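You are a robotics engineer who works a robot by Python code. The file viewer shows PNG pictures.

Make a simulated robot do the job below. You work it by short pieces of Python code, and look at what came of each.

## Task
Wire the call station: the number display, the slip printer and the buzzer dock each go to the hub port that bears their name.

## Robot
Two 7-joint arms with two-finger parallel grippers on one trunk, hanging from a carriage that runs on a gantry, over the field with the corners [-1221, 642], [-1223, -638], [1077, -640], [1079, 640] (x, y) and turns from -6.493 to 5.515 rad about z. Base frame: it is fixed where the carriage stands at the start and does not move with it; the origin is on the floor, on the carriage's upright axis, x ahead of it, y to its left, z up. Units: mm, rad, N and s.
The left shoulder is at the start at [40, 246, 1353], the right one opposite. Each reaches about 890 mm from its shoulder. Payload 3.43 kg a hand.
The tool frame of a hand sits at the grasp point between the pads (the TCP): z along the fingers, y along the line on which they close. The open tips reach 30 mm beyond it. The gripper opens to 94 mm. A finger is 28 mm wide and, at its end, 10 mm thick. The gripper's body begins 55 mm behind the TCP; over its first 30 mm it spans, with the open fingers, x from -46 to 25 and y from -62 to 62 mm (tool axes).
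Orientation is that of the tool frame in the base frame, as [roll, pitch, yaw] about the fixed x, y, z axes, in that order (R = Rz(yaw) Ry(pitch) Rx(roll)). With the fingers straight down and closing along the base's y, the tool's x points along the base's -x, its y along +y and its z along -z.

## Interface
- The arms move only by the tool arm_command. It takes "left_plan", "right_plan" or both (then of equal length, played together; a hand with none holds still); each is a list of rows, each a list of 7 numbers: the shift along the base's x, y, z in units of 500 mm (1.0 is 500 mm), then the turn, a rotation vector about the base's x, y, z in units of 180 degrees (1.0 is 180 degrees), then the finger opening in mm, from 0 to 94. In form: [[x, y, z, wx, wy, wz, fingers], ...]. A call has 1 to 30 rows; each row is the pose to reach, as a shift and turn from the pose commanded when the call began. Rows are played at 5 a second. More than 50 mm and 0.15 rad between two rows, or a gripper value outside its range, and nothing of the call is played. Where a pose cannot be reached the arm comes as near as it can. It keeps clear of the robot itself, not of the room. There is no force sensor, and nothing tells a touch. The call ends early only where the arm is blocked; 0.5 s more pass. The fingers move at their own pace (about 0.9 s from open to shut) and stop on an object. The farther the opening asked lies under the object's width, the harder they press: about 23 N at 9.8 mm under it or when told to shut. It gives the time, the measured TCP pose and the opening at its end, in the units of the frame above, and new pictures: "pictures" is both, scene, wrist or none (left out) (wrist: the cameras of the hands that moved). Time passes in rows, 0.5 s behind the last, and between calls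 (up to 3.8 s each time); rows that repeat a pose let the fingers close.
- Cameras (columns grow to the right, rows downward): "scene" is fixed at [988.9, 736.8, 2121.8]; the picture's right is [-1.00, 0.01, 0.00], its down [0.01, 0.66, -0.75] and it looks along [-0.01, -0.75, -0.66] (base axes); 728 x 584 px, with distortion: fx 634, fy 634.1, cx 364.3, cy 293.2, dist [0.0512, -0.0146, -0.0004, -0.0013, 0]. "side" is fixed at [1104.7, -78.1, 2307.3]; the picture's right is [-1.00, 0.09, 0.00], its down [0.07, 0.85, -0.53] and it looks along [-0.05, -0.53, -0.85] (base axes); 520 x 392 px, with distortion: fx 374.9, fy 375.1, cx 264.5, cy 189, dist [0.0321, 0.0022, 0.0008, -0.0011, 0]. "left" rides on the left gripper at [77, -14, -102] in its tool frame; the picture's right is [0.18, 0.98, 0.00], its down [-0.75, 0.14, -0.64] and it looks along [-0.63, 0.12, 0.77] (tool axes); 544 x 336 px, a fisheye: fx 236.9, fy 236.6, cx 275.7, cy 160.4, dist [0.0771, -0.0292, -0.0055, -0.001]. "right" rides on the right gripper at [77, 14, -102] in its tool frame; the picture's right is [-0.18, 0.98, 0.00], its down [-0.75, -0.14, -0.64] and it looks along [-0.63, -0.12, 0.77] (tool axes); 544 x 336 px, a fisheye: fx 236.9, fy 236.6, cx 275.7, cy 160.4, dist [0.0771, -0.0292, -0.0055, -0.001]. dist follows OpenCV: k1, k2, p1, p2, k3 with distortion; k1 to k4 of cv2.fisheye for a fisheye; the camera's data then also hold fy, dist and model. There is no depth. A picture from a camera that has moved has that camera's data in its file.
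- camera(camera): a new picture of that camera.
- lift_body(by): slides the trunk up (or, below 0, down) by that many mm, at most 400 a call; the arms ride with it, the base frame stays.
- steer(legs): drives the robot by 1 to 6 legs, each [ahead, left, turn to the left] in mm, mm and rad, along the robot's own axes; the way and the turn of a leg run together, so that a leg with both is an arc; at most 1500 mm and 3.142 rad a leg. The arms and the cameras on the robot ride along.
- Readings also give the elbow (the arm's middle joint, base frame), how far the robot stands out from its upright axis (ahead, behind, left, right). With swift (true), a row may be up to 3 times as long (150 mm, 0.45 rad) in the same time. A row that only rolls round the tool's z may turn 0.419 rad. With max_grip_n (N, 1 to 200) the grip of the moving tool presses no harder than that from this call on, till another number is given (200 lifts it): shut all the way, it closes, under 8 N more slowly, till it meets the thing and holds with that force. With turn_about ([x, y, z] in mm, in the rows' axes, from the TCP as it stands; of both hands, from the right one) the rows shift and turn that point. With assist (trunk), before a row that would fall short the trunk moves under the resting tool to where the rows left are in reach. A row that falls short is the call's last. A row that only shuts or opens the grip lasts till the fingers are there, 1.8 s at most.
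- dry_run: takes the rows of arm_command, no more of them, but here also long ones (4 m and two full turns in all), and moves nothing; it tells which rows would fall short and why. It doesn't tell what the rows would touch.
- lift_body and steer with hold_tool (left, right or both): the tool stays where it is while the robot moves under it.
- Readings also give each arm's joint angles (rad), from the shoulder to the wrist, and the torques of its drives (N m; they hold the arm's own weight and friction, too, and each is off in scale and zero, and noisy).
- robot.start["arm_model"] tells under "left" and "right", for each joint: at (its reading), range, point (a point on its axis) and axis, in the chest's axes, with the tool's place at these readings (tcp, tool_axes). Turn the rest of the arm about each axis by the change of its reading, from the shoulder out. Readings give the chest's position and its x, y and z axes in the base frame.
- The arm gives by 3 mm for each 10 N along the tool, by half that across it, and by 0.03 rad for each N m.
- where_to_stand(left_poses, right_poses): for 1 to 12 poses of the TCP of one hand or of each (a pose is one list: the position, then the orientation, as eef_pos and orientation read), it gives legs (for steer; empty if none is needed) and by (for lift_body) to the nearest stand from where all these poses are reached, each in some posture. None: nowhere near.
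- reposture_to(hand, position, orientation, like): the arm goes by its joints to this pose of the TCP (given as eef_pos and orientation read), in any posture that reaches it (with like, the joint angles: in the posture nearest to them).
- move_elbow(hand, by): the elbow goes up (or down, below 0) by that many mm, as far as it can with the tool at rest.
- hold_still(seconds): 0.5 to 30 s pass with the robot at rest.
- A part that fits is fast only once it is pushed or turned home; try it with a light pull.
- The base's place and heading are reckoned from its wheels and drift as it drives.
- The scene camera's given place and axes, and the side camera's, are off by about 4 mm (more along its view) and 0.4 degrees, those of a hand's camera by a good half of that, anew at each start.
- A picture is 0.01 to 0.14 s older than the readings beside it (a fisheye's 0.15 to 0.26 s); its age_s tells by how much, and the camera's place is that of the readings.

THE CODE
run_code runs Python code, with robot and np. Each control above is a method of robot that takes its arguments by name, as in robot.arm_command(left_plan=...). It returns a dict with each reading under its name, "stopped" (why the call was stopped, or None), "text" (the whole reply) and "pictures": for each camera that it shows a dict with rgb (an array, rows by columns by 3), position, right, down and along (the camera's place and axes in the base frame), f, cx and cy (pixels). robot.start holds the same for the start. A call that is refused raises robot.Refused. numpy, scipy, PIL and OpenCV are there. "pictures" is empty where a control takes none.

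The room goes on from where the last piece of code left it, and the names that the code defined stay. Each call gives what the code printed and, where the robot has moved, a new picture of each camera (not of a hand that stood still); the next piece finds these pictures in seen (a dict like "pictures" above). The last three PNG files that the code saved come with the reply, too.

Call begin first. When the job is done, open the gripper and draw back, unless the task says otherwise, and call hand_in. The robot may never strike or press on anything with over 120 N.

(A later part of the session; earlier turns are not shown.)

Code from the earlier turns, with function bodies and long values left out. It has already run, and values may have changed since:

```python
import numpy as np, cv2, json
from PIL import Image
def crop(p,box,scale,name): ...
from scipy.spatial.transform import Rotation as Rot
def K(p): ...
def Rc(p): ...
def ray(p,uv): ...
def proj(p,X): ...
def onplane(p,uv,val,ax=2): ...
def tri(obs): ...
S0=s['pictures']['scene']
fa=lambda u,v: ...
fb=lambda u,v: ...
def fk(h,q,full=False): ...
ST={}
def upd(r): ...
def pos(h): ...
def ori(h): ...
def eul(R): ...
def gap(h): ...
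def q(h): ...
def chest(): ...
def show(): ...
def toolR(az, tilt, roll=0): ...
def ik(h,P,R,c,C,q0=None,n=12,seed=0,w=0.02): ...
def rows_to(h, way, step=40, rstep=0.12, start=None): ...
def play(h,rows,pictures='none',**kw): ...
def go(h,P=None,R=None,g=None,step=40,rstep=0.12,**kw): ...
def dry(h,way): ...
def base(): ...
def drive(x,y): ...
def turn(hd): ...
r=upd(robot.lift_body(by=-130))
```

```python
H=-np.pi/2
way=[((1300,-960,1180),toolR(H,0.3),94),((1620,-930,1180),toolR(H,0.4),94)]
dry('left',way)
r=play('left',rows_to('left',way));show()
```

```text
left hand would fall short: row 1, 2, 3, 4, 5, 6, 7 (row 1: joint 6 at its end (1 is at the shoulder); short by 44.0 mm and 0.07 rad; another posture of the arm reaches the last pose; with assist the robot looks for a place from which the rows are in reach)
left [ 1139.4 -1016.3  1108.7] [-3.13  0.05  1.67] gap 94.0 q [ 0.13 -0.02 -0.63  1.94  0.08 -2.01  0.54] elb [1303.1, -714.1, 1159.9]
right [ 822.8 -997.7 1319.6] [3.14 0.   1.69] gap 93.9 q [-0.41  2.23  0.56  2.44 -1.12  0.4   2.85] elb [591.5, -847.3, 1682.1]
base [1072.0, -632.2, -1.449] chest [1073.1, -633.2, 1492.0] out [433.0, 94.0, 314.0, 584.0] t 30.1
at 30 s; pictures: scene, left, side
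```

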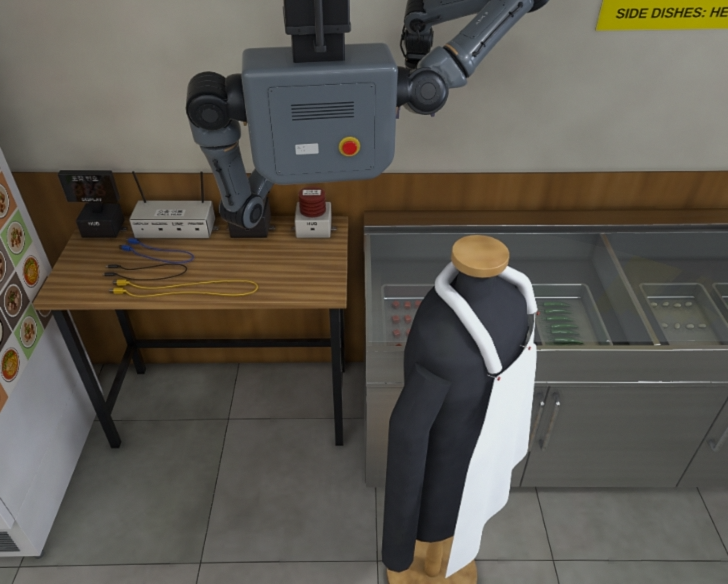

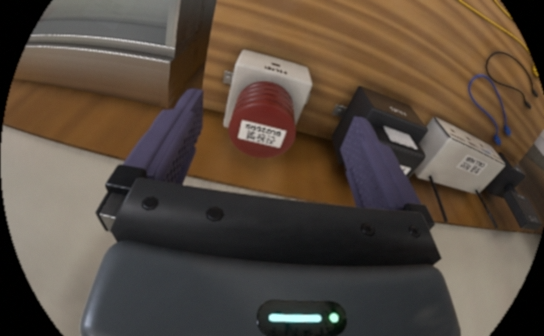

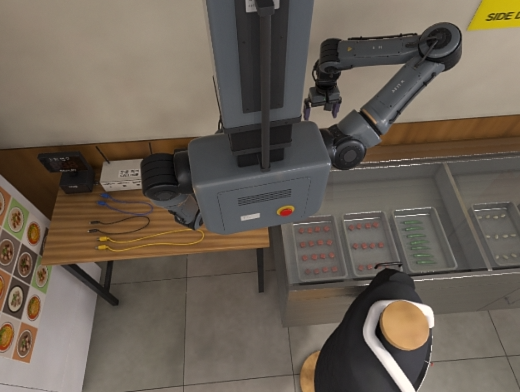

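```python
def dry(h,way,quiet=False):
    rows=rows_to(h,way,60,0.2)
    if len(rows)>30: rows=rows_to(h,way,150,0.4)[:30]
    t=robot.dry_run(**{h+'_plan':rows})['text']
    ok='would fall short' not in t
    if not ok or not quiet: print(t)
    return ok
def path(h,way,step=40,rstep=0.12,**kw):
    if not dry(h,way,True): raise RuntimeError('dry run failed')
    r=play(h,rows_to(h,way,step,rstep),**kw)
    P=[w[0] for w in way if w[0] is not None]
    if P and np.linalg.norm(pos(h)-P[-1])>8: print('OFF TARGET',pos(h),P[-1]);print(r['text'][-500:])
    return r
r=upd(robot.move_elbow(hand='left',by=150));show()
dry('left',[((1300,-1000,1100),toolR(H,0.2),94),((1620,-930,1150),toolR(H,0.4),94)])
```

```text
left [ 1139.1 -1016.5  1108.6] [-3.13  0.05  1.67] gap 94.0 q [ 0.13 -0.02 -0.63  1.94  0.08 -2.01  0.54] elb [1303.1, -714.1, 1159.9]
right [ 822.6 -997.7 1319.6] [3.14 0.   1.69] gap 93.9 q [-0.42  2.23  0.56  2.44 -1.12  0.4   2.85] elb [591.5, -847.3, 1682.1]
base [1072.0, -632.2, -1.449] chest [1073.0, -633.2, 1492.0] out [433.0, 94.0, 314.0, 584.0] t 30.5
left hand would fall short: row 2, 3, 4, 5, 6, 7, 8, 9 (row 2: the arm would meet the robot's body; short by 8.0 mm and 0.0 rad; another posture of the arm reaches the last pose; with assist the robot looks for a place from which the rows are in reach)
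at 31 s; pictures: scene, side
```

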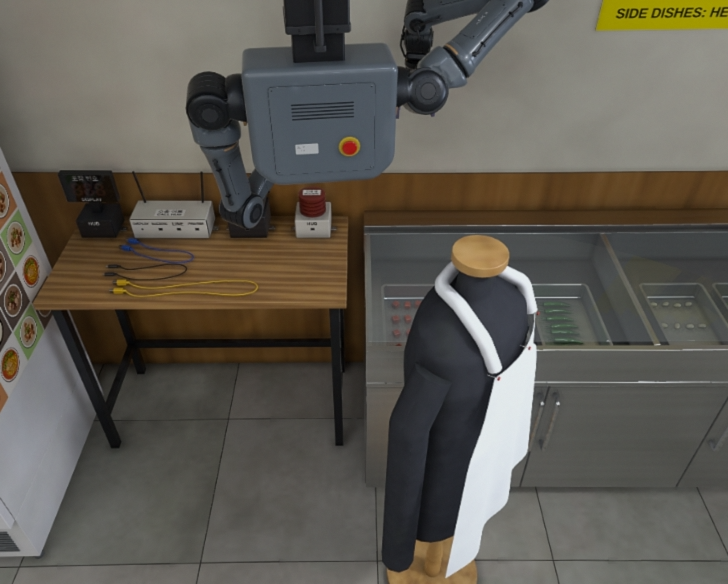

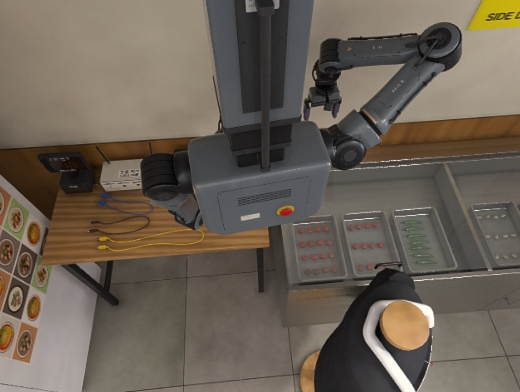

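```python
def jpath(h,q1,n=11):
    c,C=chest();q0=q(h)
    for a in np.linspace(0,1,n):
        P,T,pts=fk(h,q0+(q1-q0)*a,True);print(round(a,1),(c+C@P).round(),'wrist',(c+C@pts[5]).round(),'elb',(c+C@pts[3]).round())
Pt=(1620,-930,1130);Rt=toolR(H,0.4)
o=ik('left',Pt,Rt,*chest(),n=12)
for x in o:print(x)
jpath('left',o[0][1])
```

```text
(np.float64(0.45603431452946097), array([ 0.47,  1.79, -1.07,  2.06, -0.56, -0.15,  1.71]), array([1655.43, -595.69, 1540.76]))
(np.float64(0.3084330677770466), array([-0.73,  1.13,  0.63,  2.01, -1.16, -0.34,  1.46]), array([1626.27, -540.73, 1379.45]))
(np.float64(0.28690543469155827), array([ 1.98,  0.28,  2.28,  2.03,  0.95, -0.25,  2.38]), array([1475.01, -927.88, 1599.69]))
(np.float64(0.10526792868087553), array([ 0.18, -0.11,  0.88,  2.07,  0.38, -1.9 , -1.35]), array([1318.04, -726.75, 1162.15]))
0.0 [ 1138. -1014.  1110.] wrist [ 1138. -1005.  1299.] elb [1304. -714. 1160.]
0.1 [ 1187. -1046.  1091.] wrist [ 1167. -1000.  1274.] elb [1365. -717. 1163.]
0.2 [ 1234. -1072.  1081.] wrist [1202. -995. 1251.] elb [1425. -719. 1177.]
0.3 [ 1280. -1090.  1076.] wrist [1244. -989. 1232.] elb [1482. -717. 1201.]
0.4 [ 1325. -1099.  1074.] wrist [1292. -981. 1219.] elb [1533. -712. 1234.]
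0.5 [ 1371. -1098.  1073.] wrist [1345. -971. 1212.] elb [1578. -702. 1275.]
0.6 [ 1419. -1085.  1074.] wrist [1402. -958. 1213.] elb [1614. -689. 1323.]
0.7 [ 1469. -1062.  1078.] wrist [1460. -940. 1223.] elb [1641. -671. 1376.]
0.8 [ 1522. -1028.  1087.] wrist [1517. -918. 1242.] elb [1657. -649. 1431.]
0.9 [1573. -983. 1104.] wrist [1572. -890. 1270.] elb [1662. -624. 1486.]
1.0 [1620. -930. 1130.] wrist [1620. -856. 1305.] elb [1655. -596. 1541.]
at 31 s; pictures: none, as the robot has not moved
```

```python
upd(robot.lift_body(by=80))
r=upd(robot.reposture_to(hand='left',position=[1620,-930,1210],orientation=eul(Rt),like=[float(x) for x in o[0][1]]));show()
if not r['stopped']:
    upd(robot.lift_body(by=-230));show()
```

```text
left [1620.7 -930.6 1209.4] [-3.14  0.41  1.57] gap 94.0 q [ 0.46  1.8  -1.06  2.06 -0.55 -0.14  1.71] elb [1653.9, -596.8, 1622.9]
right [ 823.7 -997.4 1399.4] [3.14 0.   1.69] gap 93.9 q [-0.41  2.23  0.56  2.44 -1.12  0.41  2.85] elb [589.1, -847.0, 1760.4]
base [1072.0, -632.2, -1.449] chest [1073.3, -634.1, 1570.5] out [389.0, 94.0, 649.0, 584.0] t 36.3
left [1619.7 -929.6  980.8] [-3.14  0.41  1.57] gap 94.0 q [ 0.46  1.8  -1.06  2.06 -0.55 -0.14  1.7 ] elb [1657.0, -593.0, 1391.3]
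right [ 824.3 -996.3 1170.8] [3.14 0.   1.69] gap 93.9 q [-0.42  2.22  0.56  2.44 -1.12  0.4   2.85] elb [588.0, -847.6, 1534.7]
base [1072.0, -632.2, -1.449] chest [1073.3, -634.1, 1344.7] out [389.0, 94.0, 650.0, 584.0] t 39.6
at 40 s; pictures: scene, right, left, side
```

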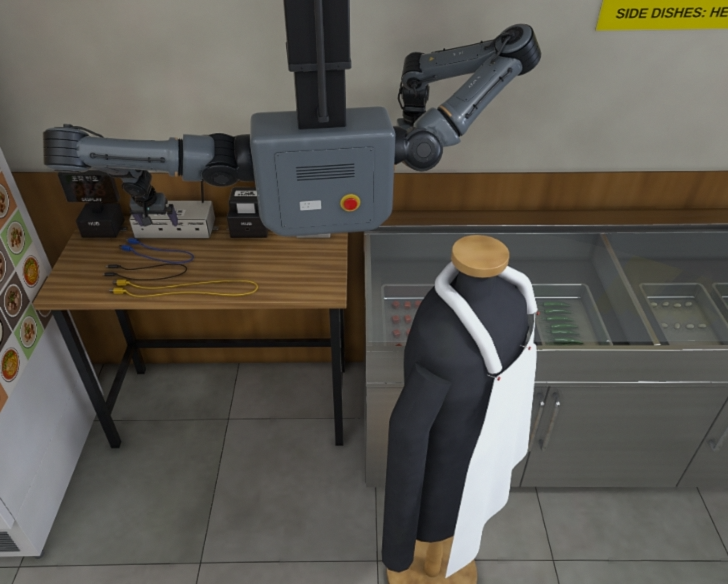

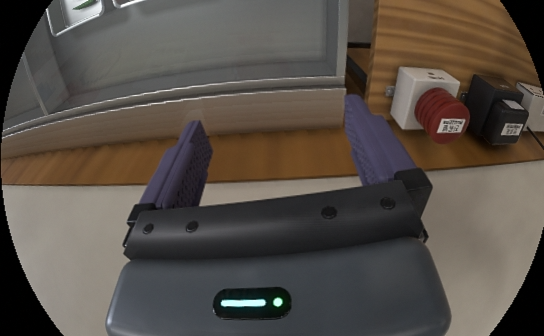

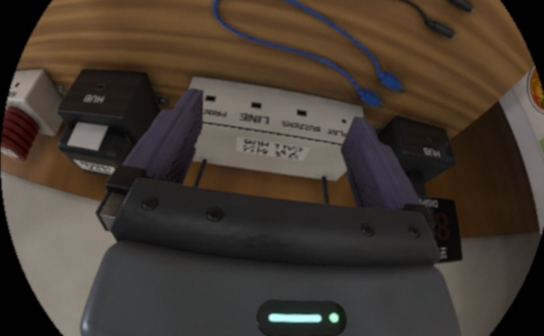

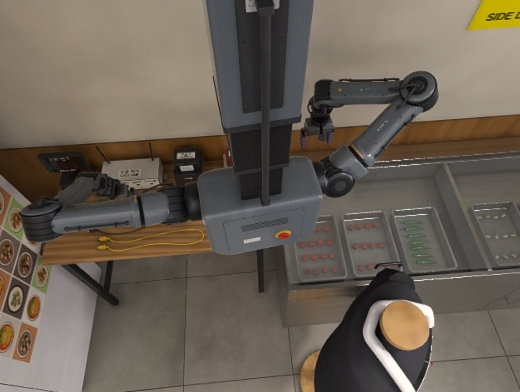

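```python
PICS={}
def snap(h,name=None):
    r=upd(robot.camera(camera=h));p=r['pictures'][h]
    if h in('left','right'): p['tcp']=pos(h);p['R']=ori(h);p['q']=q(h);p['gap']=gap(h)
    if name:PICS[name]=p
    return p
def ortho(p,c,u,v,w,hh,sc,grid=None,gamma=1.0):
    c=np.array(c,float);u=np.array(u,float);v=np.array(v,float)
    a=(np.arange(int(w*sc))+.5)/sc-w/2;b=(np.arange(int(hh*sc))+.5)/sc-hh/2
    A,B=np.meshgrid(a,b);X=c+A[...,None]*u+B[...,None]*v
    uv=proj(p,X.reshape(-1,3)).reshape(*A.shape,2).astype(np.float32)
    im=cv2.remap(p['rgb'],uv[...,0],uv[...,1],cv2.INTER_CUBIC)
    if gamma!=1: im=(255*(im/255.)**gamma).astype(np.uint8)
    if grid:
        im=im.copy()
        cu=c@u;cv=c@v
        for t in np.arange(np.ceil((cu-w/2)/grid)*grid,cu+w/2,grid):
            x=int((t-cu+w/2)*sc);cv2.line(im,(x,0),(x,10),(0,255,0),1);cv2.putText(im,str(int(abs(t))),(x-16,24),0,0.4,(0,255,0),1)
        for t in np.arange(np.ceil((cv-hh/2)/grid)*grid,cv+hh/2,grid):
            y=int((t-cv+hh/2)*sc);cv2.line(im,(0,y),(10,y),(0,255,0),1);cv2.putText(im,str(int(abs(t))),(12,y+4),0,0.4,(0,255,0),1)
    return im
def front(p,x,w=300,hh=100,sc=4,y=-1056,z=856,**k): return ortho(p,(x,y,z),(-1,0,0),(0,0,-1),w,hh,sc,**k)
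def top(p,x,y,w=200,hh=150,sc=4,z=825,**k): return ortho(p,(x,y,z),(-1,0,0),(0,1,0),w,hh,sc,**k)
def save(im,n): Image.fromarray(im).save(n)
def zoom(p,box,sc,gamma=1.0,rot=False):
    im=cv2.resize(p['rgb'][box[1]:box[3],box[0]:box[2]],None,fx=sc,fy=sc,interpolation=cv2.INTER_CUBIC)
    if gamma!=1: im=(255*(im/255.)**gamma).astype(np.uint8)
    for t in range(-(-box[0]//10)*10,box[2],10):
        x=int((t-box[0]+.5)*sc);cv2.line(im,(x,0),(x,8),(0,255,0),1);cv2.putText(im,str(t),(x-12,20),0,0.38,(0,255,0),1)
    for t in range(-(-box[1]//10)*10,box[3],10):
        y=int((t-box[1]+.5)*sc);cv2.line(im,(0,y),(8,y),(0,255,0),1);cv2.putText(im,str(t),(10,y+4),0,0.38,(0,255,0),1)
    return im
snap('left','h0')
path('left',[((1570,-1005,880),toolR(H,0.5),94)]);p1=snap('left','h1');print(p1['age_s'])
path('left',[((1690,-990,890),toolR(H,0.5),94)]);p2=snap('left','h2');show()
save(np.vstack([front(p,1630,grid=20,gamma=.7) for p in(p1,p2)]),'a.png')
```

```text
0.216
left [1691.4 -991.5  891.4] [-3.13  0.5   1.58] gap 94.0 q [ 0.39  1.5  -1.05  1.59 -0.41 -0.03  1.47] elb [1661.1, -638.3, 1301.9]
right [ 824.2 -996.4 1170.6] [3.14 0.   1.69] gap 93.9 q [-0.42  2.22  0.56  2.44 -1.12  0.4   2.85] elb [591.8, -847.1, 1530.3]
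base [1072.0, -632.2, -1.449] chest [1073.2, -634.1, 1344.6] out [459.0, 94.0, 639.0, 584.0] t 42.1
at 42 s; pictures: scene, left, side, a.png
```

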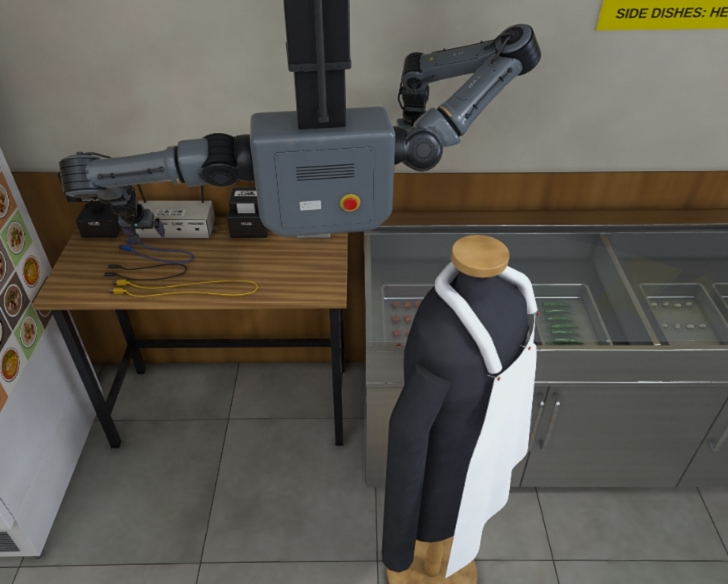

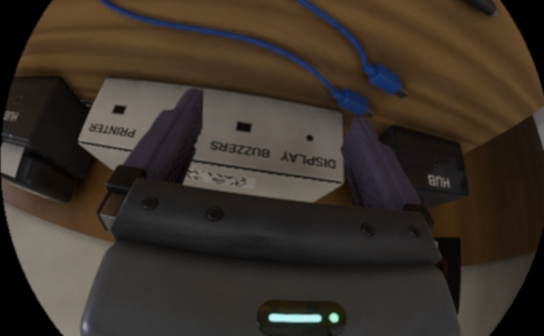

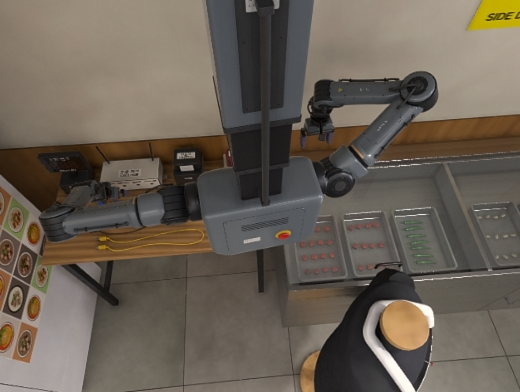

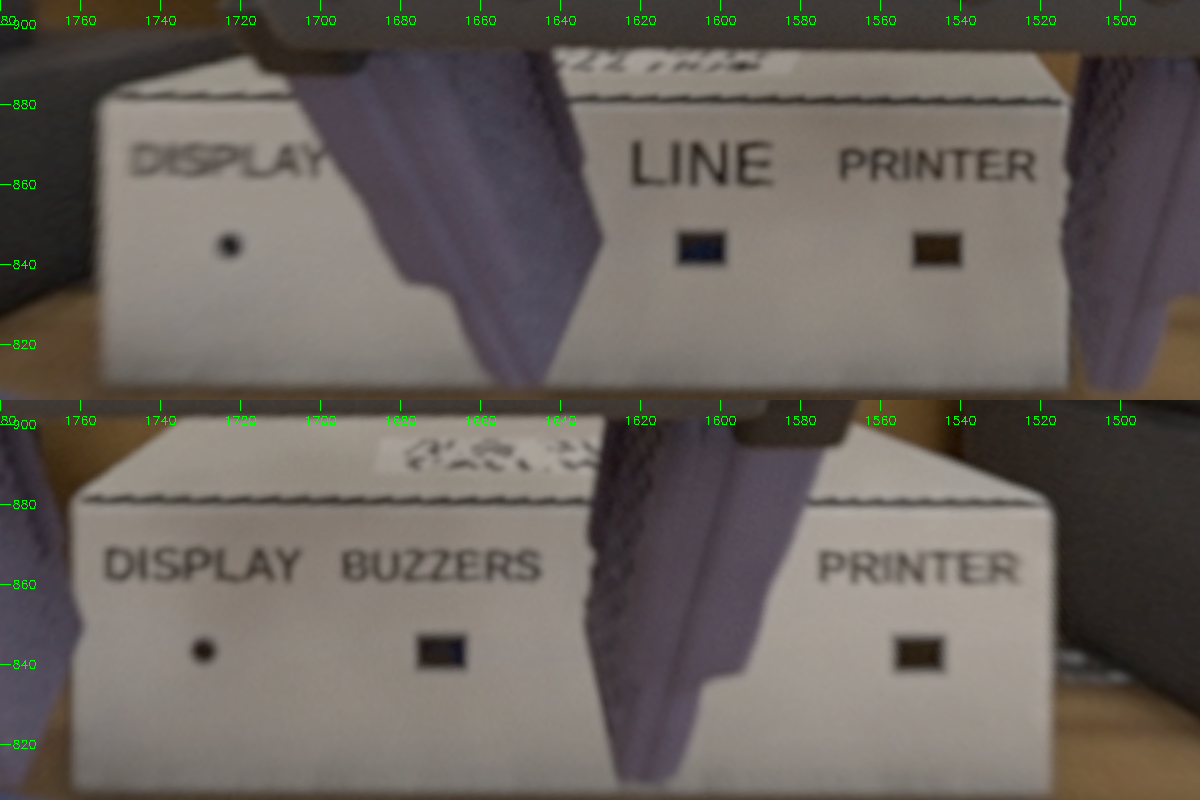

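```python
def look(h,name=None):
    upd(robot.hold_still(seconds=0.5));return snap(h,name)
path('left',[((1790,-990,890),toolR(H,0.45),94)]);p3=look('left','h3')
path('left',[((1860,-990,890),toolR(H,0.5),94)]);p4=look('left','h4')
path('left',[((1790,-910,875),toolR(H,0.15),94)]);p5=look('left','h5')
path('left',[((1760,-820,875),toolR(H,0.15),94)]);p6=look('left','h6');show()
save(np.vstack([np.hstack([top(p3,1770,-1010,120,90,5,grid=20,gamma=.7,z=818),front(p4,1880,120,90,5,grid=20,gamma=.5)]),np.hstack([top(p5,1790,-875,120,90,5,grid=20,gamma=.7,z=818),top(p6,1745,-790,120,90,5,grid=20,gamma=.7,z=818)])]),'a.png')
```

```text
left [1760.4 -820.2  874.8] [3.14 0.15 1.57] gap 94.0 q [ 0.34  1.68 -1.22  1.54 -0.54  0.15  1.42] elb [1661.1, -615.3, 1351.4]
right [ 823.4 -996.4 1169. ] [3.14 0.   1.69] gap 93.9 q [-0.42  2.23  0.56  2.44 -1.13  0.41  2.85] elb [591.2, -845.3, 1533.3]
base [1072.0, -632.2, -1.449] chest [1073.9, -634.5, 1342.0] out [378.0, 94.0, 725.0, 584.0] t 48.2
at 48 s; pictures: scene, left, side, a.png
```

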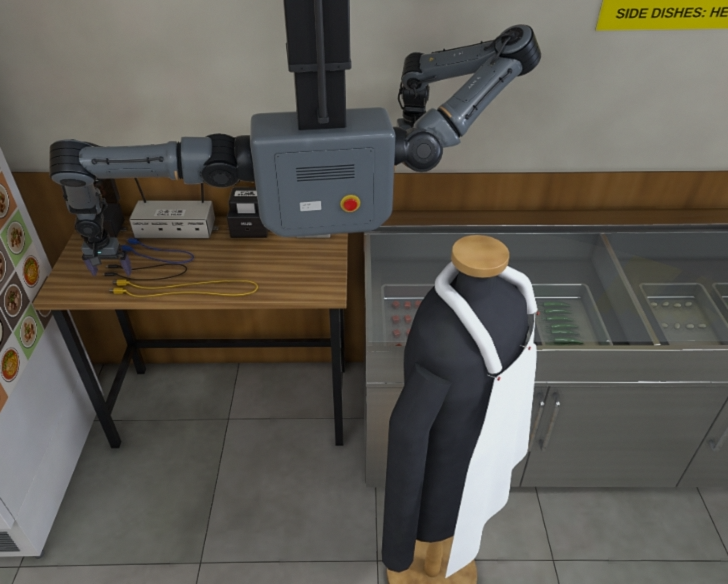

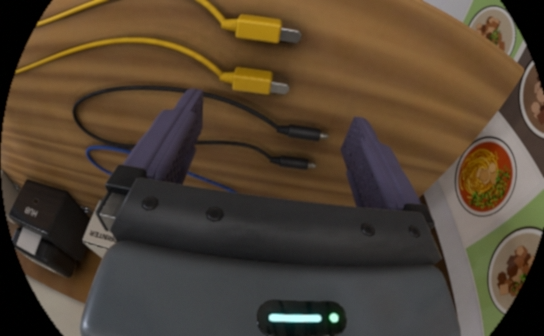

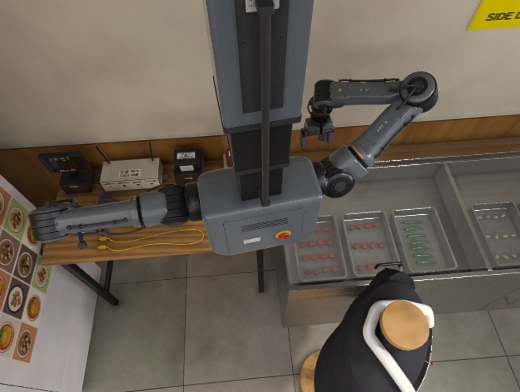

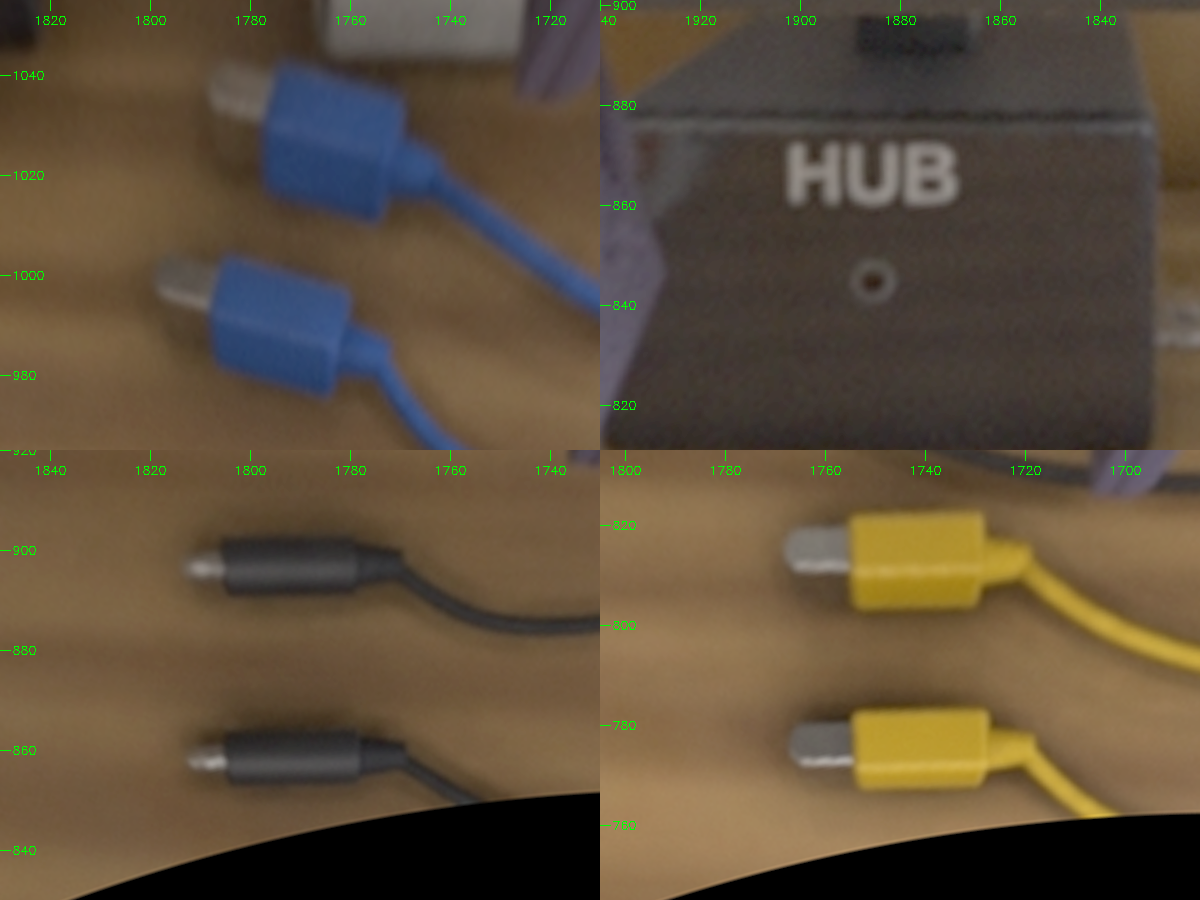

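```python
path('left',[((1700,-900,930),toolR(H,0.45),94),((1620,-960,900),toolR(H,0.5),94)]);look('left','h7')
path('left',[((1500,-1000,875),toolR(H,0.5),94)]);look('left','h8')
path('left',[((1400,-1000,875),toolR(H,0.5),94)]);look('left','h9');show()
path('left',[((1340,-1000,875),toolR(H,0.5),94)]);look('left','h10');show()
def pl(pts,z=815): 
    X=np.array([onplane(S0,fa(*p),z+8) for p in pts]);return np.linalg.norm(np.diff(X,axis=0),axis=1).sum()
print('blue',pl([(475,368),(520,393),(580,401),(650,405),(690,420),(685,442),(640,453),(570,443),(490,422),(445,397)]))
print('black',pl([(398,466),(440,477),(520,470),(600,456),(650,460),(666,478),(620,502),(540,517),(450,516),(385,498)]))
print('yellow',pl([(430,531),(480,549),(560,551),(680,539),(820,523),(915,525),(950,547),(915,575),(830,579),(680,569),(560,579),(470,586),(420,566)]))
save(np.vstack([np.hstack([front(PICS['h8'],1550,120,90,5,y=-1062,z=845,grid=20,gamma=.6),front(PICS['h9'],1370,120,90,5,y=-1062,z=845,grid=20,gamma=.5)]),np.hstack([front(PICS['h7'],1640,120,90,5,y=-1062,z=845,grid=20,gamma=.6),front(PICS['h10'],1370,120,90,5,y=-1062,z=845,grid=20,gamma=.5)])]),'a.png')
```

```text
left [ 1400.3 -1000.9   876.3] [3.14 0.5  1.57] gap 94.0 q [ 0.5   1.16 -1.19  2.08 -0.53 -0.81  1.73] elb [1632.0, -695.7, 1202.4]
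right [ 823.5 -996.5 1169. ] [3.14 0.   1.69] gap 93.9 q [-0.42  2.23  0.56  2.44 -1.13  0.41  2.85] elb [589.7, -846.4, 1529.9]
base [1072.0, -632.2, -1.449] chest [1073.7, -634.7, 1343.9] out [435.0, 94.0, 622.0, 584.0] t 53.7
left [1340.7 -997.2  874.8] [-3.13  0.49  1.57] gap 94.0 q [ 0.53  1.03 -1.23  2.1  -0.62 -0.95  1.83] elb [1607.8, -724.0, 1173.6]
right [ 823.2 -996.7 1169.2] [3.14 0.   1.69] gap 93.9 q [-0.41  2.22  0.56  2.44 -1.13  0.41  2.85] elb [591.2, -847.2, 1532.8]
base [1072.0, -632.2, -1.449] chest [1073.7, -634.7, 1343.6] out [426.0, 94.0, 596.0, 584.0] t 55.0
blue 477.22080179725344
black 473.7316511722555
yellow 860.3188047288195
at 55 s; pictures: scene, left, side, a.png
```

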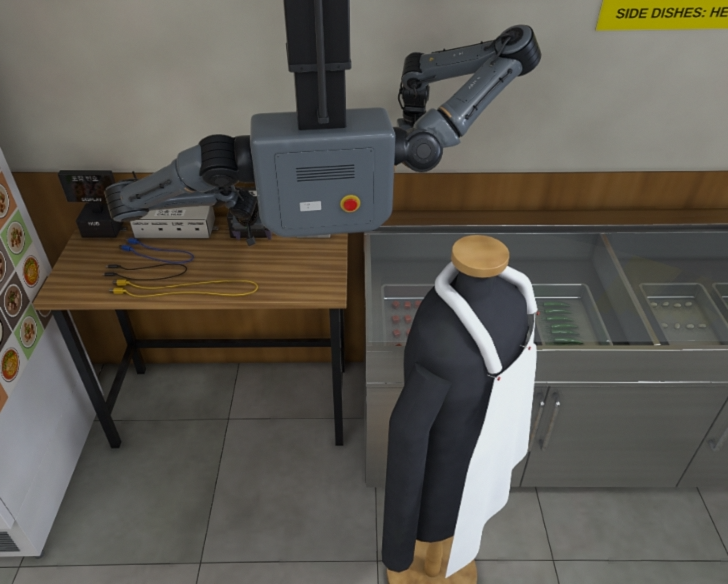

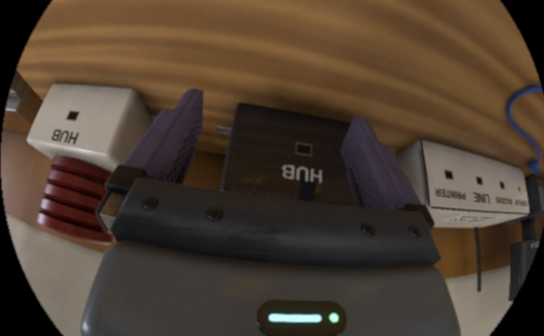

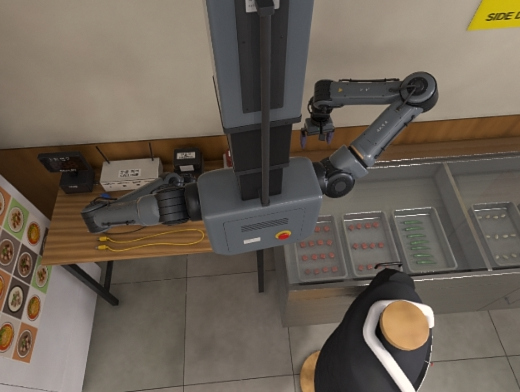

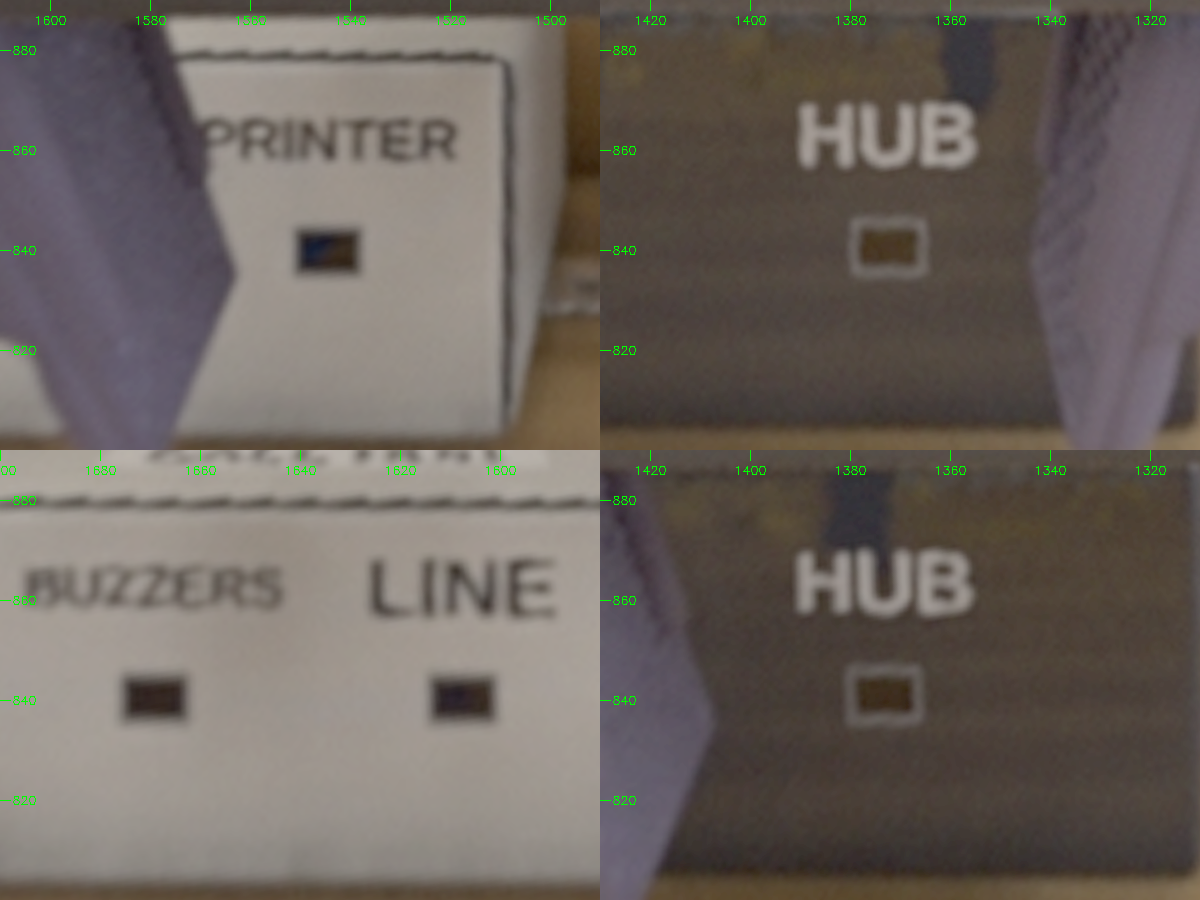

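```python
path('left',[((1250,-985,880),toolR(H,0.45),94)]);look('left','h11');show()
path('left',[((1175,-990,880),toolR(H,0.45),94)]);look('left','h12');show()
path('left',[((1130,-990,880),toolR(H,0.45),94)]);look('left','h13');show()
save(np.hstack([front(PICS[k],1155,120,90,5,y=-1048,z=847,grid=20,gamma=.7) for k in('h12','h13')]),'a.png')
```

```text
left [1250.9 -988.8  879.8] [3.14 0.46 1.57] gap 94.0 q [ 0.52  0.73 -1.15  2.08 -1.04 -1.16  2.16] elb [1545.7, -764.4, 1110.0]
right [ 823.3 -996.7 1169.2] [3.14 0.   1.69] gap 93.9 q [-0.41  2.23  0.56  2.44 -1.13  0.41  2.85] elb [591.2, -847.2, 1532.8]
base [1072.0, -632.2, -1.449] chest [1073.5, -634.2, 1340.1] out [403.0, 94.0, 529.0, 584.0] t 56.5
left [1175.2 -987.   881. ] [3.14 0.45 1.57] gap 94.0 q [ 0.43  0.43 -1.03  1.96 -1.4  -1.34  2.36] elb [1454.6, -776.1, 1058.1]
right [ 823.1 -996.7 1169.2] [3.14 0.   1.69] gap 93.9 q [-0.41  2.22  0.56  2.44 -1.13  0.41  2.85] elb [591.2, -847.2, 1532.8]
base [1072.0, -632.2, -1.449] chest [1073.3, -634.2, 1340.5] out [395.0, 94.0, 437.0, 584.0] t 58.0
left [1127.9 -989.3  881.2] [3.14 0.45 1.57] gap 94.0 q [ 0.34  0.27 -0.95  1.87 -1.37 -1.47  2.24] elb [1403.6, -766.9, 1036.9]
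right [ 823.2 -996.7 1169.2] [3.14 0.   1.69] gap 93.9 q [-0.41  2.23  0.56  2.44 -1.13  0.41  2.85] elb [591.2, -847.2, 1532.8]
base [1072.0, -632.2, -1.449] chest [1073.2, -635.0, 1341.1] out [392.0, 94.0, 383.0, 584.0] t 59.3
at 59 s; pictures: scene, left, side, a.png
```

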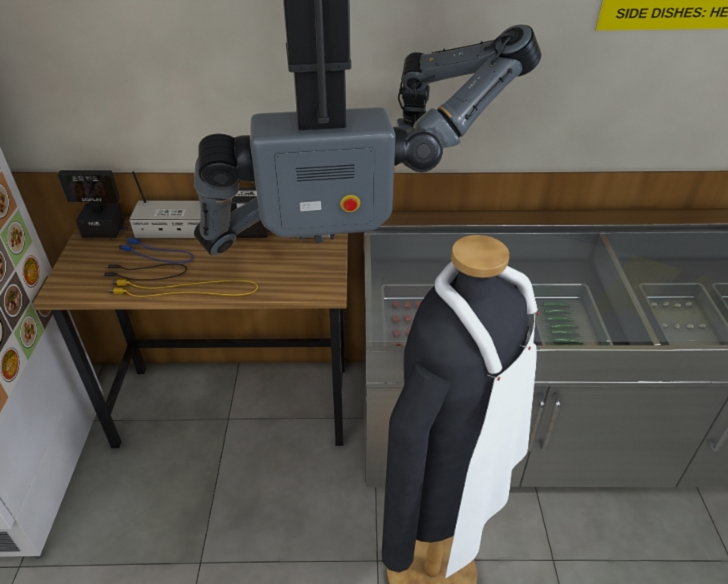

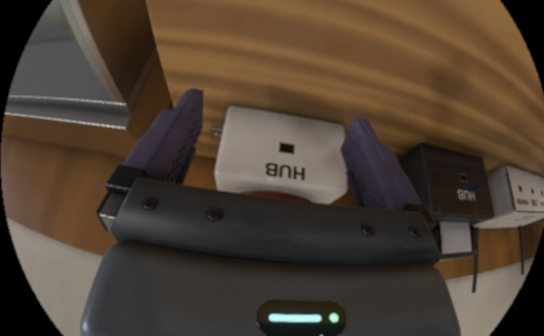

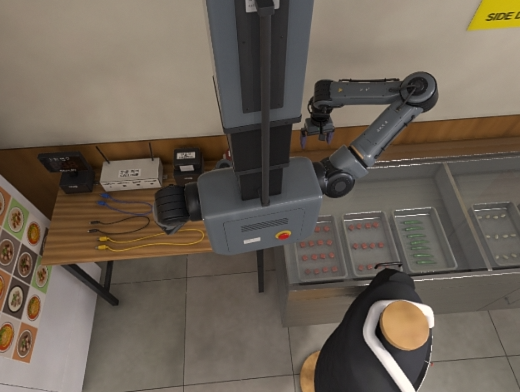

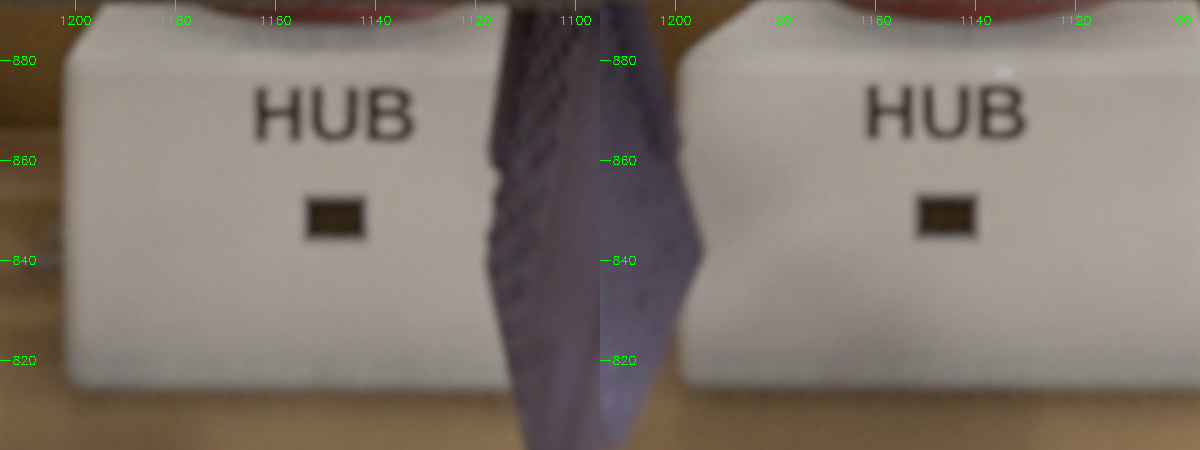

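```python
CMD={};RES=[]
def sync(h): CMD[h]=(pos(h),ori(h))
sync('left');sync('right')
def dry(h,way,quiet=False):
    rows=rows_to(h,way,60,0.2,start=CMD[h])
    if len(rows)>30: rows=rows_to(h,way,150,0.4,start=CMD[h])[:30]
    t=robot.dry_run(**{h+'_plan':rows})['text']
    ok='would fall short' not in t
    if not ok or not quiet: print(t)
    return ok
def resid(h): return np.r_[pos(h)-CMD[h][0],1000*Rot.from_matrix(ori(h)@CMD[h][1].T).as_rotvec()]
def path(h,way,step=40,rstep=0.12,check=True,**kw):
    if check and not dry(h,way,True): raise RuntimeError('dry run failed')
    r=play(h,rows_to(h,way,step,rstep,start=CMD[h]),**kw)
    P,R=CMD[h]
    for w in way:
        if w[0] is not None:P=np.array(w[0],float)
        if w[1] is not None:R=w[1]
    CMD[h]=(P,R);e=resid(h);RES.append((h,P,e))
    if r.get('stopped') or np.linalg.norm(e[:3])>12:
        print('OFF TARGET',pos(h),P);print(r['text'][-500:]);sync(h);raise RuntimeError('off target')
    return r
def look(h,name=None):
    upd(robot.hold_still(seconds=0.5));p=snap(h,name);p['cmd']=CMD[h];return p
path('left',[((1300,-960,910),toolR(H,0.45),94),((1560,-960,900),toolR(H,0.45),94)])
views=[((1580,-985,880),toolR(H,0.7)),((1580,-1000,885),toolR(H,0.15)),((1600,-975,885),toolR(H+0.5,0.4)),((1680,-975,885),toolR(H+0.5,0.4)),((1680,-975,885),toolR(H-0.5,0.4)),((1600,-975,885),toolR(H-0.5,0.4)),((1640,-975,900),toolR(H,0.45,0.4)),((1640,-975,900),toolR(H,0.45,-0.4)),((1640,-1000,880),toolR(H,0.45)),((1700,-1000,880),toolR(H,0.3)),((1640,-900,900),toolR(H,0.6))]
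for i,(P,R) in enumerate(views):
    if dry('left',[(P,R,94)],True):
        path('left',[(P,R,94)]);look('left','c%d'%i);print(i,resid('left'),q('left'))
save(np.vstack([np.hstack([PICS['c%d'%(3*j+i)]['rgb'] if 'c%d'%(3*j+i) in PICS else np.zeros((336,544,3),np.uint8) for i in range(3)]) for j in range(4)]),'a.png')
```

```text
0 [ 2.5  -1.8  -3.5  -4.03 -6.54 -4.25] [-0.55  0.9   0.18  1.85 -0.52 -0.39  0.98]
1 [ 1.2  -2.1  -3.2   0.99 -3.55 -3.26] [ 0.19  0.99 -0.27  1.59 -1.37 -0.57  1.5 ]
2 [ 0.9  -3.8  -2.2   0.26 -6.76 -1.22] [-0.22  1.13 -0.12  1.84 -0.9  -0.69  1.88]
3 [ 2.   -3.5  -1.9   0.26 -6.76 -1.22] [-0.24  1.2  -0.07  1.66 -0.85 -0.5   1.76]
4 [ 1.2  -2.4  -1.6  -7.29 -0.84  4.  ] [-0.03  1.29 -0.29  1.41 -0.92  0.06  0.76]
5 [ 2.1  -4.1  -1.7  -5.97 -0.51  2.61] [-0.15  1.29 -0.25  1.68 -0.85 -0.09  0.95]
6 [ 1.   -1.8  -2.2  -3.53 -3.63  0.99] [-0.36  1.31 -0.19  1.9  -0.52 -0.75  1.24]
7 [ 0.9  -1.8  -2.2   0.61 -7.7  -3.37] [-0.25  1.3  -0.12  1.5  -0.83  0.24  1.4 ]
8 [ 0.3  -3.4  -2.5  -0.01 -4.14 -4.8 ] [-0.15  1.25 -0.24  1.64 -0.73 -0.27  1.32]
9 [ 1.7  -3.3  -1.   -0.01 -5.34 -1.14] [ 0.14  1.19 -0.34  1.36 -1.01 -0.24  1.2 ]
10 [-0.2  -2.2  -1.6  -0.01 -3.79 -3.2 ] [-0.33  1.78 -0.83  1.92  0.2  -0.15  1.57]
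at 82 s; pictures: scene, left, side, a.png
```

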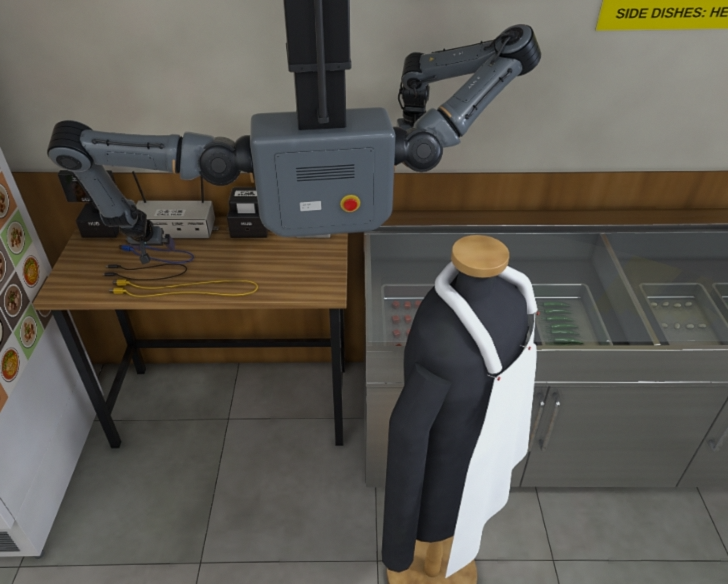

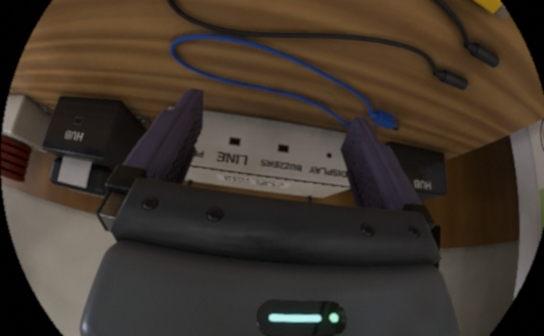

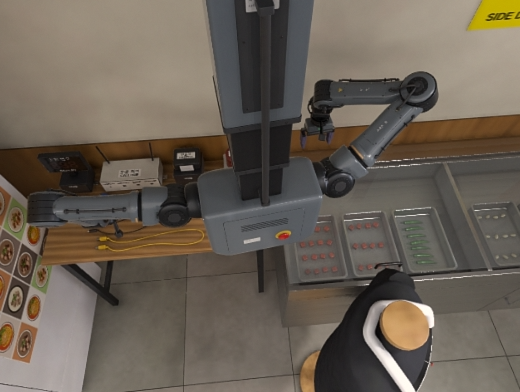

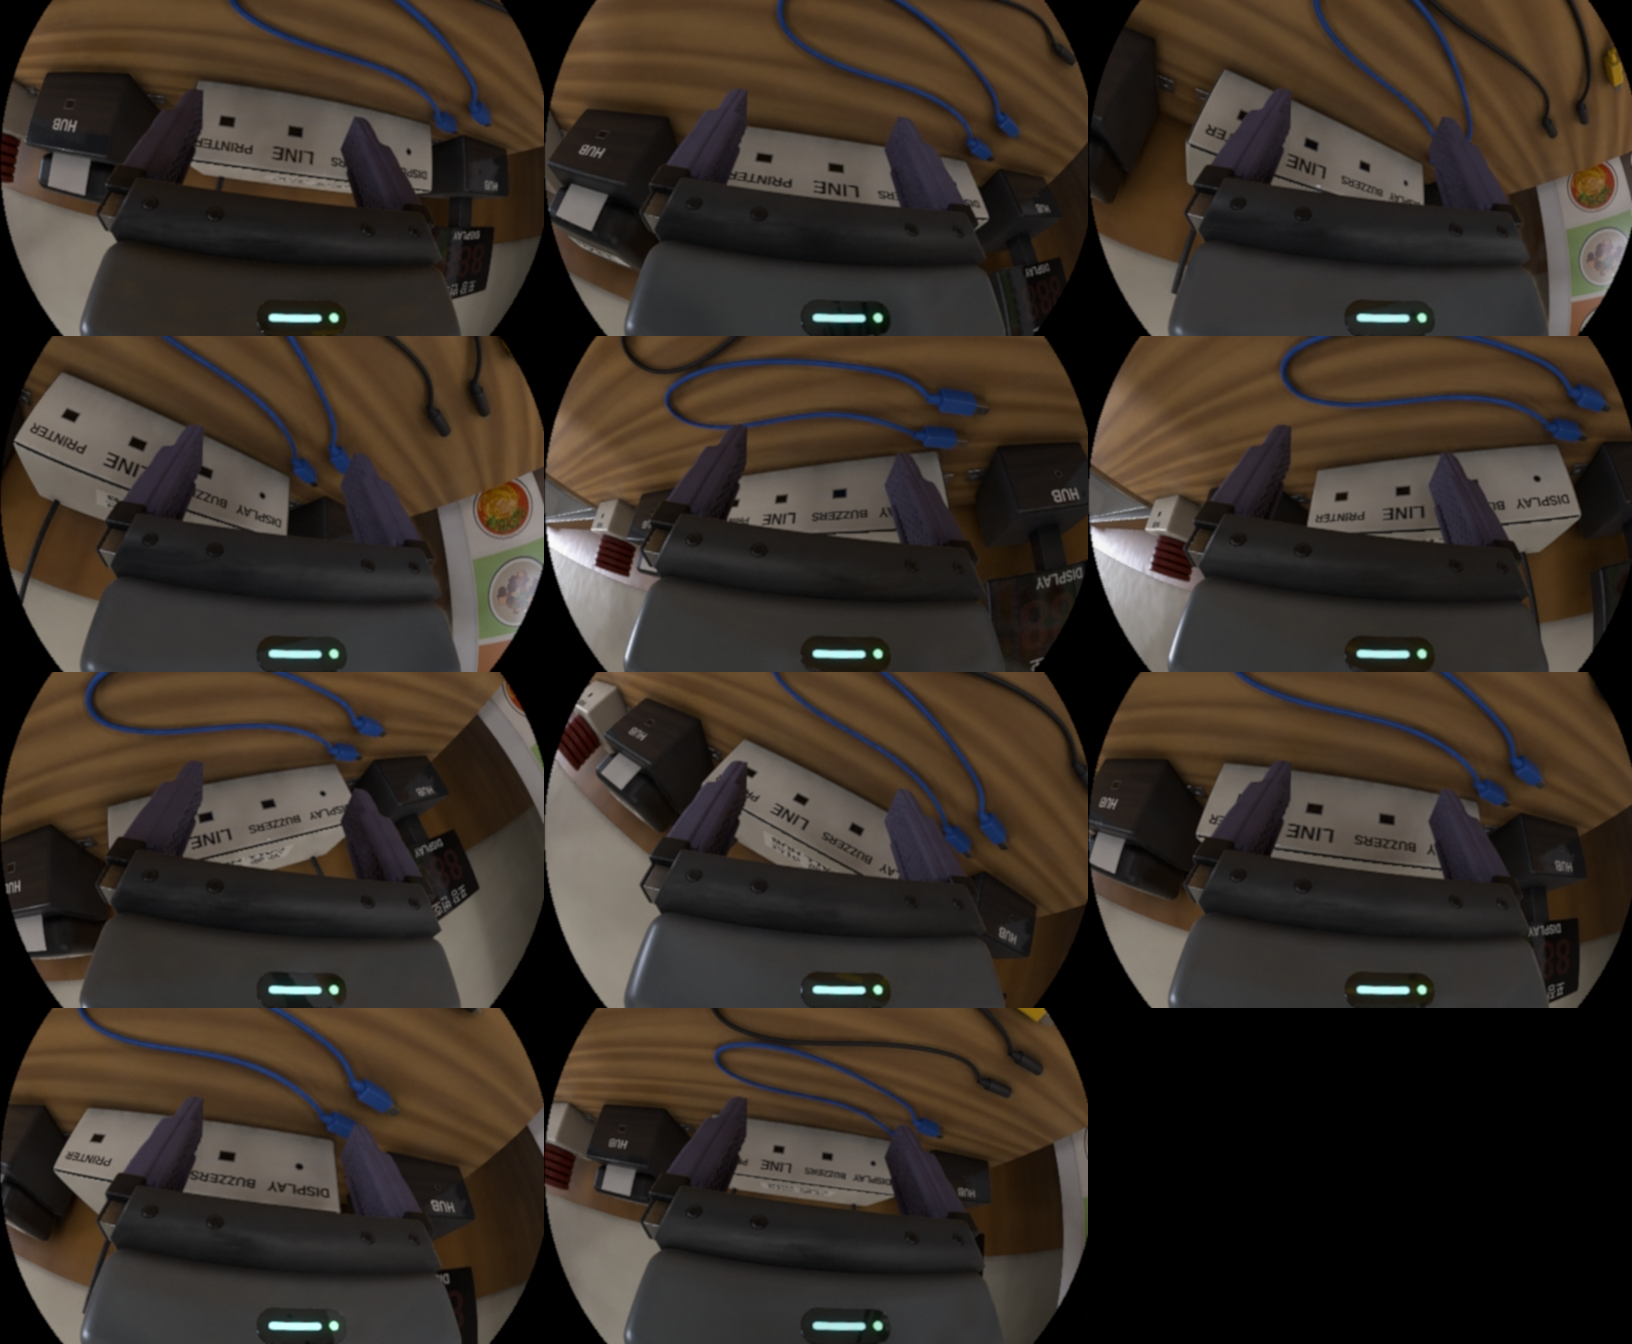

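```python
m=np.mean([e for h,P,e in RES],0);print(m,np.std([e for h,P,e in RES],0))
CMD['left']=(CMD['left'][0]+m[:3],Rot.from_rotvec(m[3:]/1000).as_matrix()@CMD['left'][1]);RES=[]
MASK=np.zeros((336,544),np.uint8)
cv2.fillPoly(MASK,[np.array([(186,86),(206,86),(204,135),(186,182),(270,193),(350,202),(338,150),(352,114),(368,116),(400,160),(420,202),(434,205),(446,260),(466,336),(76,336),(90,270),(108,238),(93,212),(108,165),(125,158),(158,108),(172,104)])],1)
PORT={'hD':[1727,-1046,849],'hB':[1668,-1046,849],'hL':[1607,-1046,849],'hP':[1547,-1046,849],'dP':[1372,-1046,849],'dB':[1147,-1046,849],'dD':[1882,-1046,849]}
PORT={k:np.array(v,float) for k,v in PORT.items()}
def templ(k,sc=5):
    a=(np.arange(22*sc)+.5)/sc-11;b=(np.arange(18*sc)+.5)/sc-9;A,B=np.meshgrid(a,b)
    if k in('hD',): t=-1.*(np.hypot(A,B)<2.7)
    elif k=='dD': t=1.*(np.hypot(A,B)<4.2)-1.4*(np.hypot(A,B)<2.3)
    elif k=='dP': t=1.*((abs(A)<7)&(abs(B)<5.3))-1.2*((abs(A)<5.4)&(abs(B)<3.7))
    else: t=-1.*((abs(A)<5.7)&(abs(B)<3.9))
    return cv2.GaussianBlur(t.astype(np.float32),(0,0),0.7*sc)
def findport(p,k,sr=7,mask=MASK):
    X=PORT[k];uv=proj(p,X+np.array([[0,0,0],[9,0,7],[-9,0,7],[9,0,-7],[-9,0,-7]]))
    if uv.min()<3 or uv[:,0].max()>540 or uv[:,1].max()>332 or np.hypot(*(uv[0]-[275,160]))>245:return None
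    if mask is not None and mask[uv[:,1].astype(int),uv[:,0].astype(int)].any():return None
    sc=5;im=ortho(p,X,(-1,0,0),(0,0,-1),22+2*sr,18+2*sr,sc).astype(np.float32)
    g=im[...,1:].mean(2) if k in('dP','dD') else im.mean(2)
    c=cv2.matchTemplate(g,templ(k),cv2.TM_CCOEFF_NORMED);j,i=np.unravel_index(c.argmax(),c.shape)
    if not(0<i<c.shape[1]-1 and 0<j<c.shape[0]-1):return None
    di=.5*(c[j,i-1]-c[j,i+1])/(c[j,i-1]-2*c[j,i]+c[j,i+1]);dj=.5*(c[j-1,i]-c[j+1,i])/(c[j-1,i]-2*c[j,i]+c[j+1,i])
    Y=X+[-((i+di)/sc-sr),0,-((j+dj)/sc-sr)]
    return proj(p,Y),c.max(),Y
OBS=[]
for n,p in PICS.items():
    for k in PORT:
        f=findport(p,k)
        if f and f[1]>0.7: OBS.append((n,k,f[0]));print(n,k,round(float(f[1]),2),f[2],end=' | ')
    print()
p=PICS['c0'];print(p['R'].T@(p['position']-p['tcp']),p['R'].T@Rc(p))
p=PICS['c5'];print(p['R'].T@(p['position']-p['tcp']),p['R'].T@Rc(p))
```

```text
[ 1.28 -2.67 -2.3  -1.98 -3.99 -1.74] [0.83 0.84 0.72 3.08 2.75 3.16]
h0 hB 0.97 [ 1662.61 -1046.     853.67] | h0 hL 0.97 [ 1604.83 -1046.     853.48] | 
h1 hL 0.99 [ 1601.66 -1046.     849.2 ] | h1 hP 0.99 [ 1546.3  -1046.     848.83] | 
h2 hD 0.96 [ 1726.13 -1046.     848.73] | h2 hB 0.99 [ 1670.11 -1046.     848.47] | 

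h4 dD 0.96 [ 1883.17 -1046.     849.93] | 


h7 hB 0.98 [ 1664.6  -1046.     848.64] | h7 hL 0.98 [ 1607.64 -1046.     848.51] | 

h9 dP 0.96 [ 1373.44 -1046.     848.47] | 
h10 dP 0.96 [ 1369.02 -1046.     848.85] | 

h12 dB 0.99 [ 1148.13 -1046.     849.36] | 
h13 dB 0.99 [ 1145.43 -1046.     849.78] | 
c0 hL 0.99 [ 1602.48 -1046.     846.05] | c0 hP 0.98 [ 1545.91 -1046.     845.69] | 
c1 hL 0.99 [ 1601.71 -1046.     855.57] | c1 hP 0.99 [ 1546.29 -1046.     855.24] | 

c3 hL 0.99 [ 1606.31 -1046.     849.76] | c3 hP 0.99 [ 1550.33 -1046.     849.48] | 
c4 hB 0.99 [ 1673.69 -1046.     849.9 ] | 
c5 hD 0.97 [ 1722.98 -1046.     849.89] | c5 hL 0.99 [ 1610.24 -1046.     849.7 ] | c5 hP 0.98 [ 1553.67 -1046.     849.48] | 
c6 hB 0.98 [ 1662.84 -1046.     850.28] | 
c7 hB 0.99 [ 1666.54 -1046.     849.49] | c7 hL 0.98 [ 1610.02 -1046.     849.31] | 
c8 hB 0.99 [ 1663.27 -1046.     849.83] | c8 hL 0.99 [ 1607.16 -1046.     849.7 ] | 
c9 hD 0.97 [ 1724.9  -1046.     851.66] | c9 hB 0.99 [ 1669.5  -1046.     851.34] | 
c10 hD 0.94 [ 1722.52 -1046.     846.44] | c10 hB 0.97 [ 1664.59 -1046.     846.3 ] | c10 hL 0.98 [ 1606.49 -1046.     846.19] | 
[  76.51  -15.24 -103.54] [[ 0.18 -0.75 -0.63]
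 [ 0.98  0.14  0.12]
 [-0.   -0.64  0.77]]
[  78.05  -15.92 -102.39] [[ 0.18 -0.75 -0.63]
 [ 0.98  0.14  0.12]
 [ 0.   -0.64  0.77]]
at 82 s; pictures: none, as the robot has not moved
```

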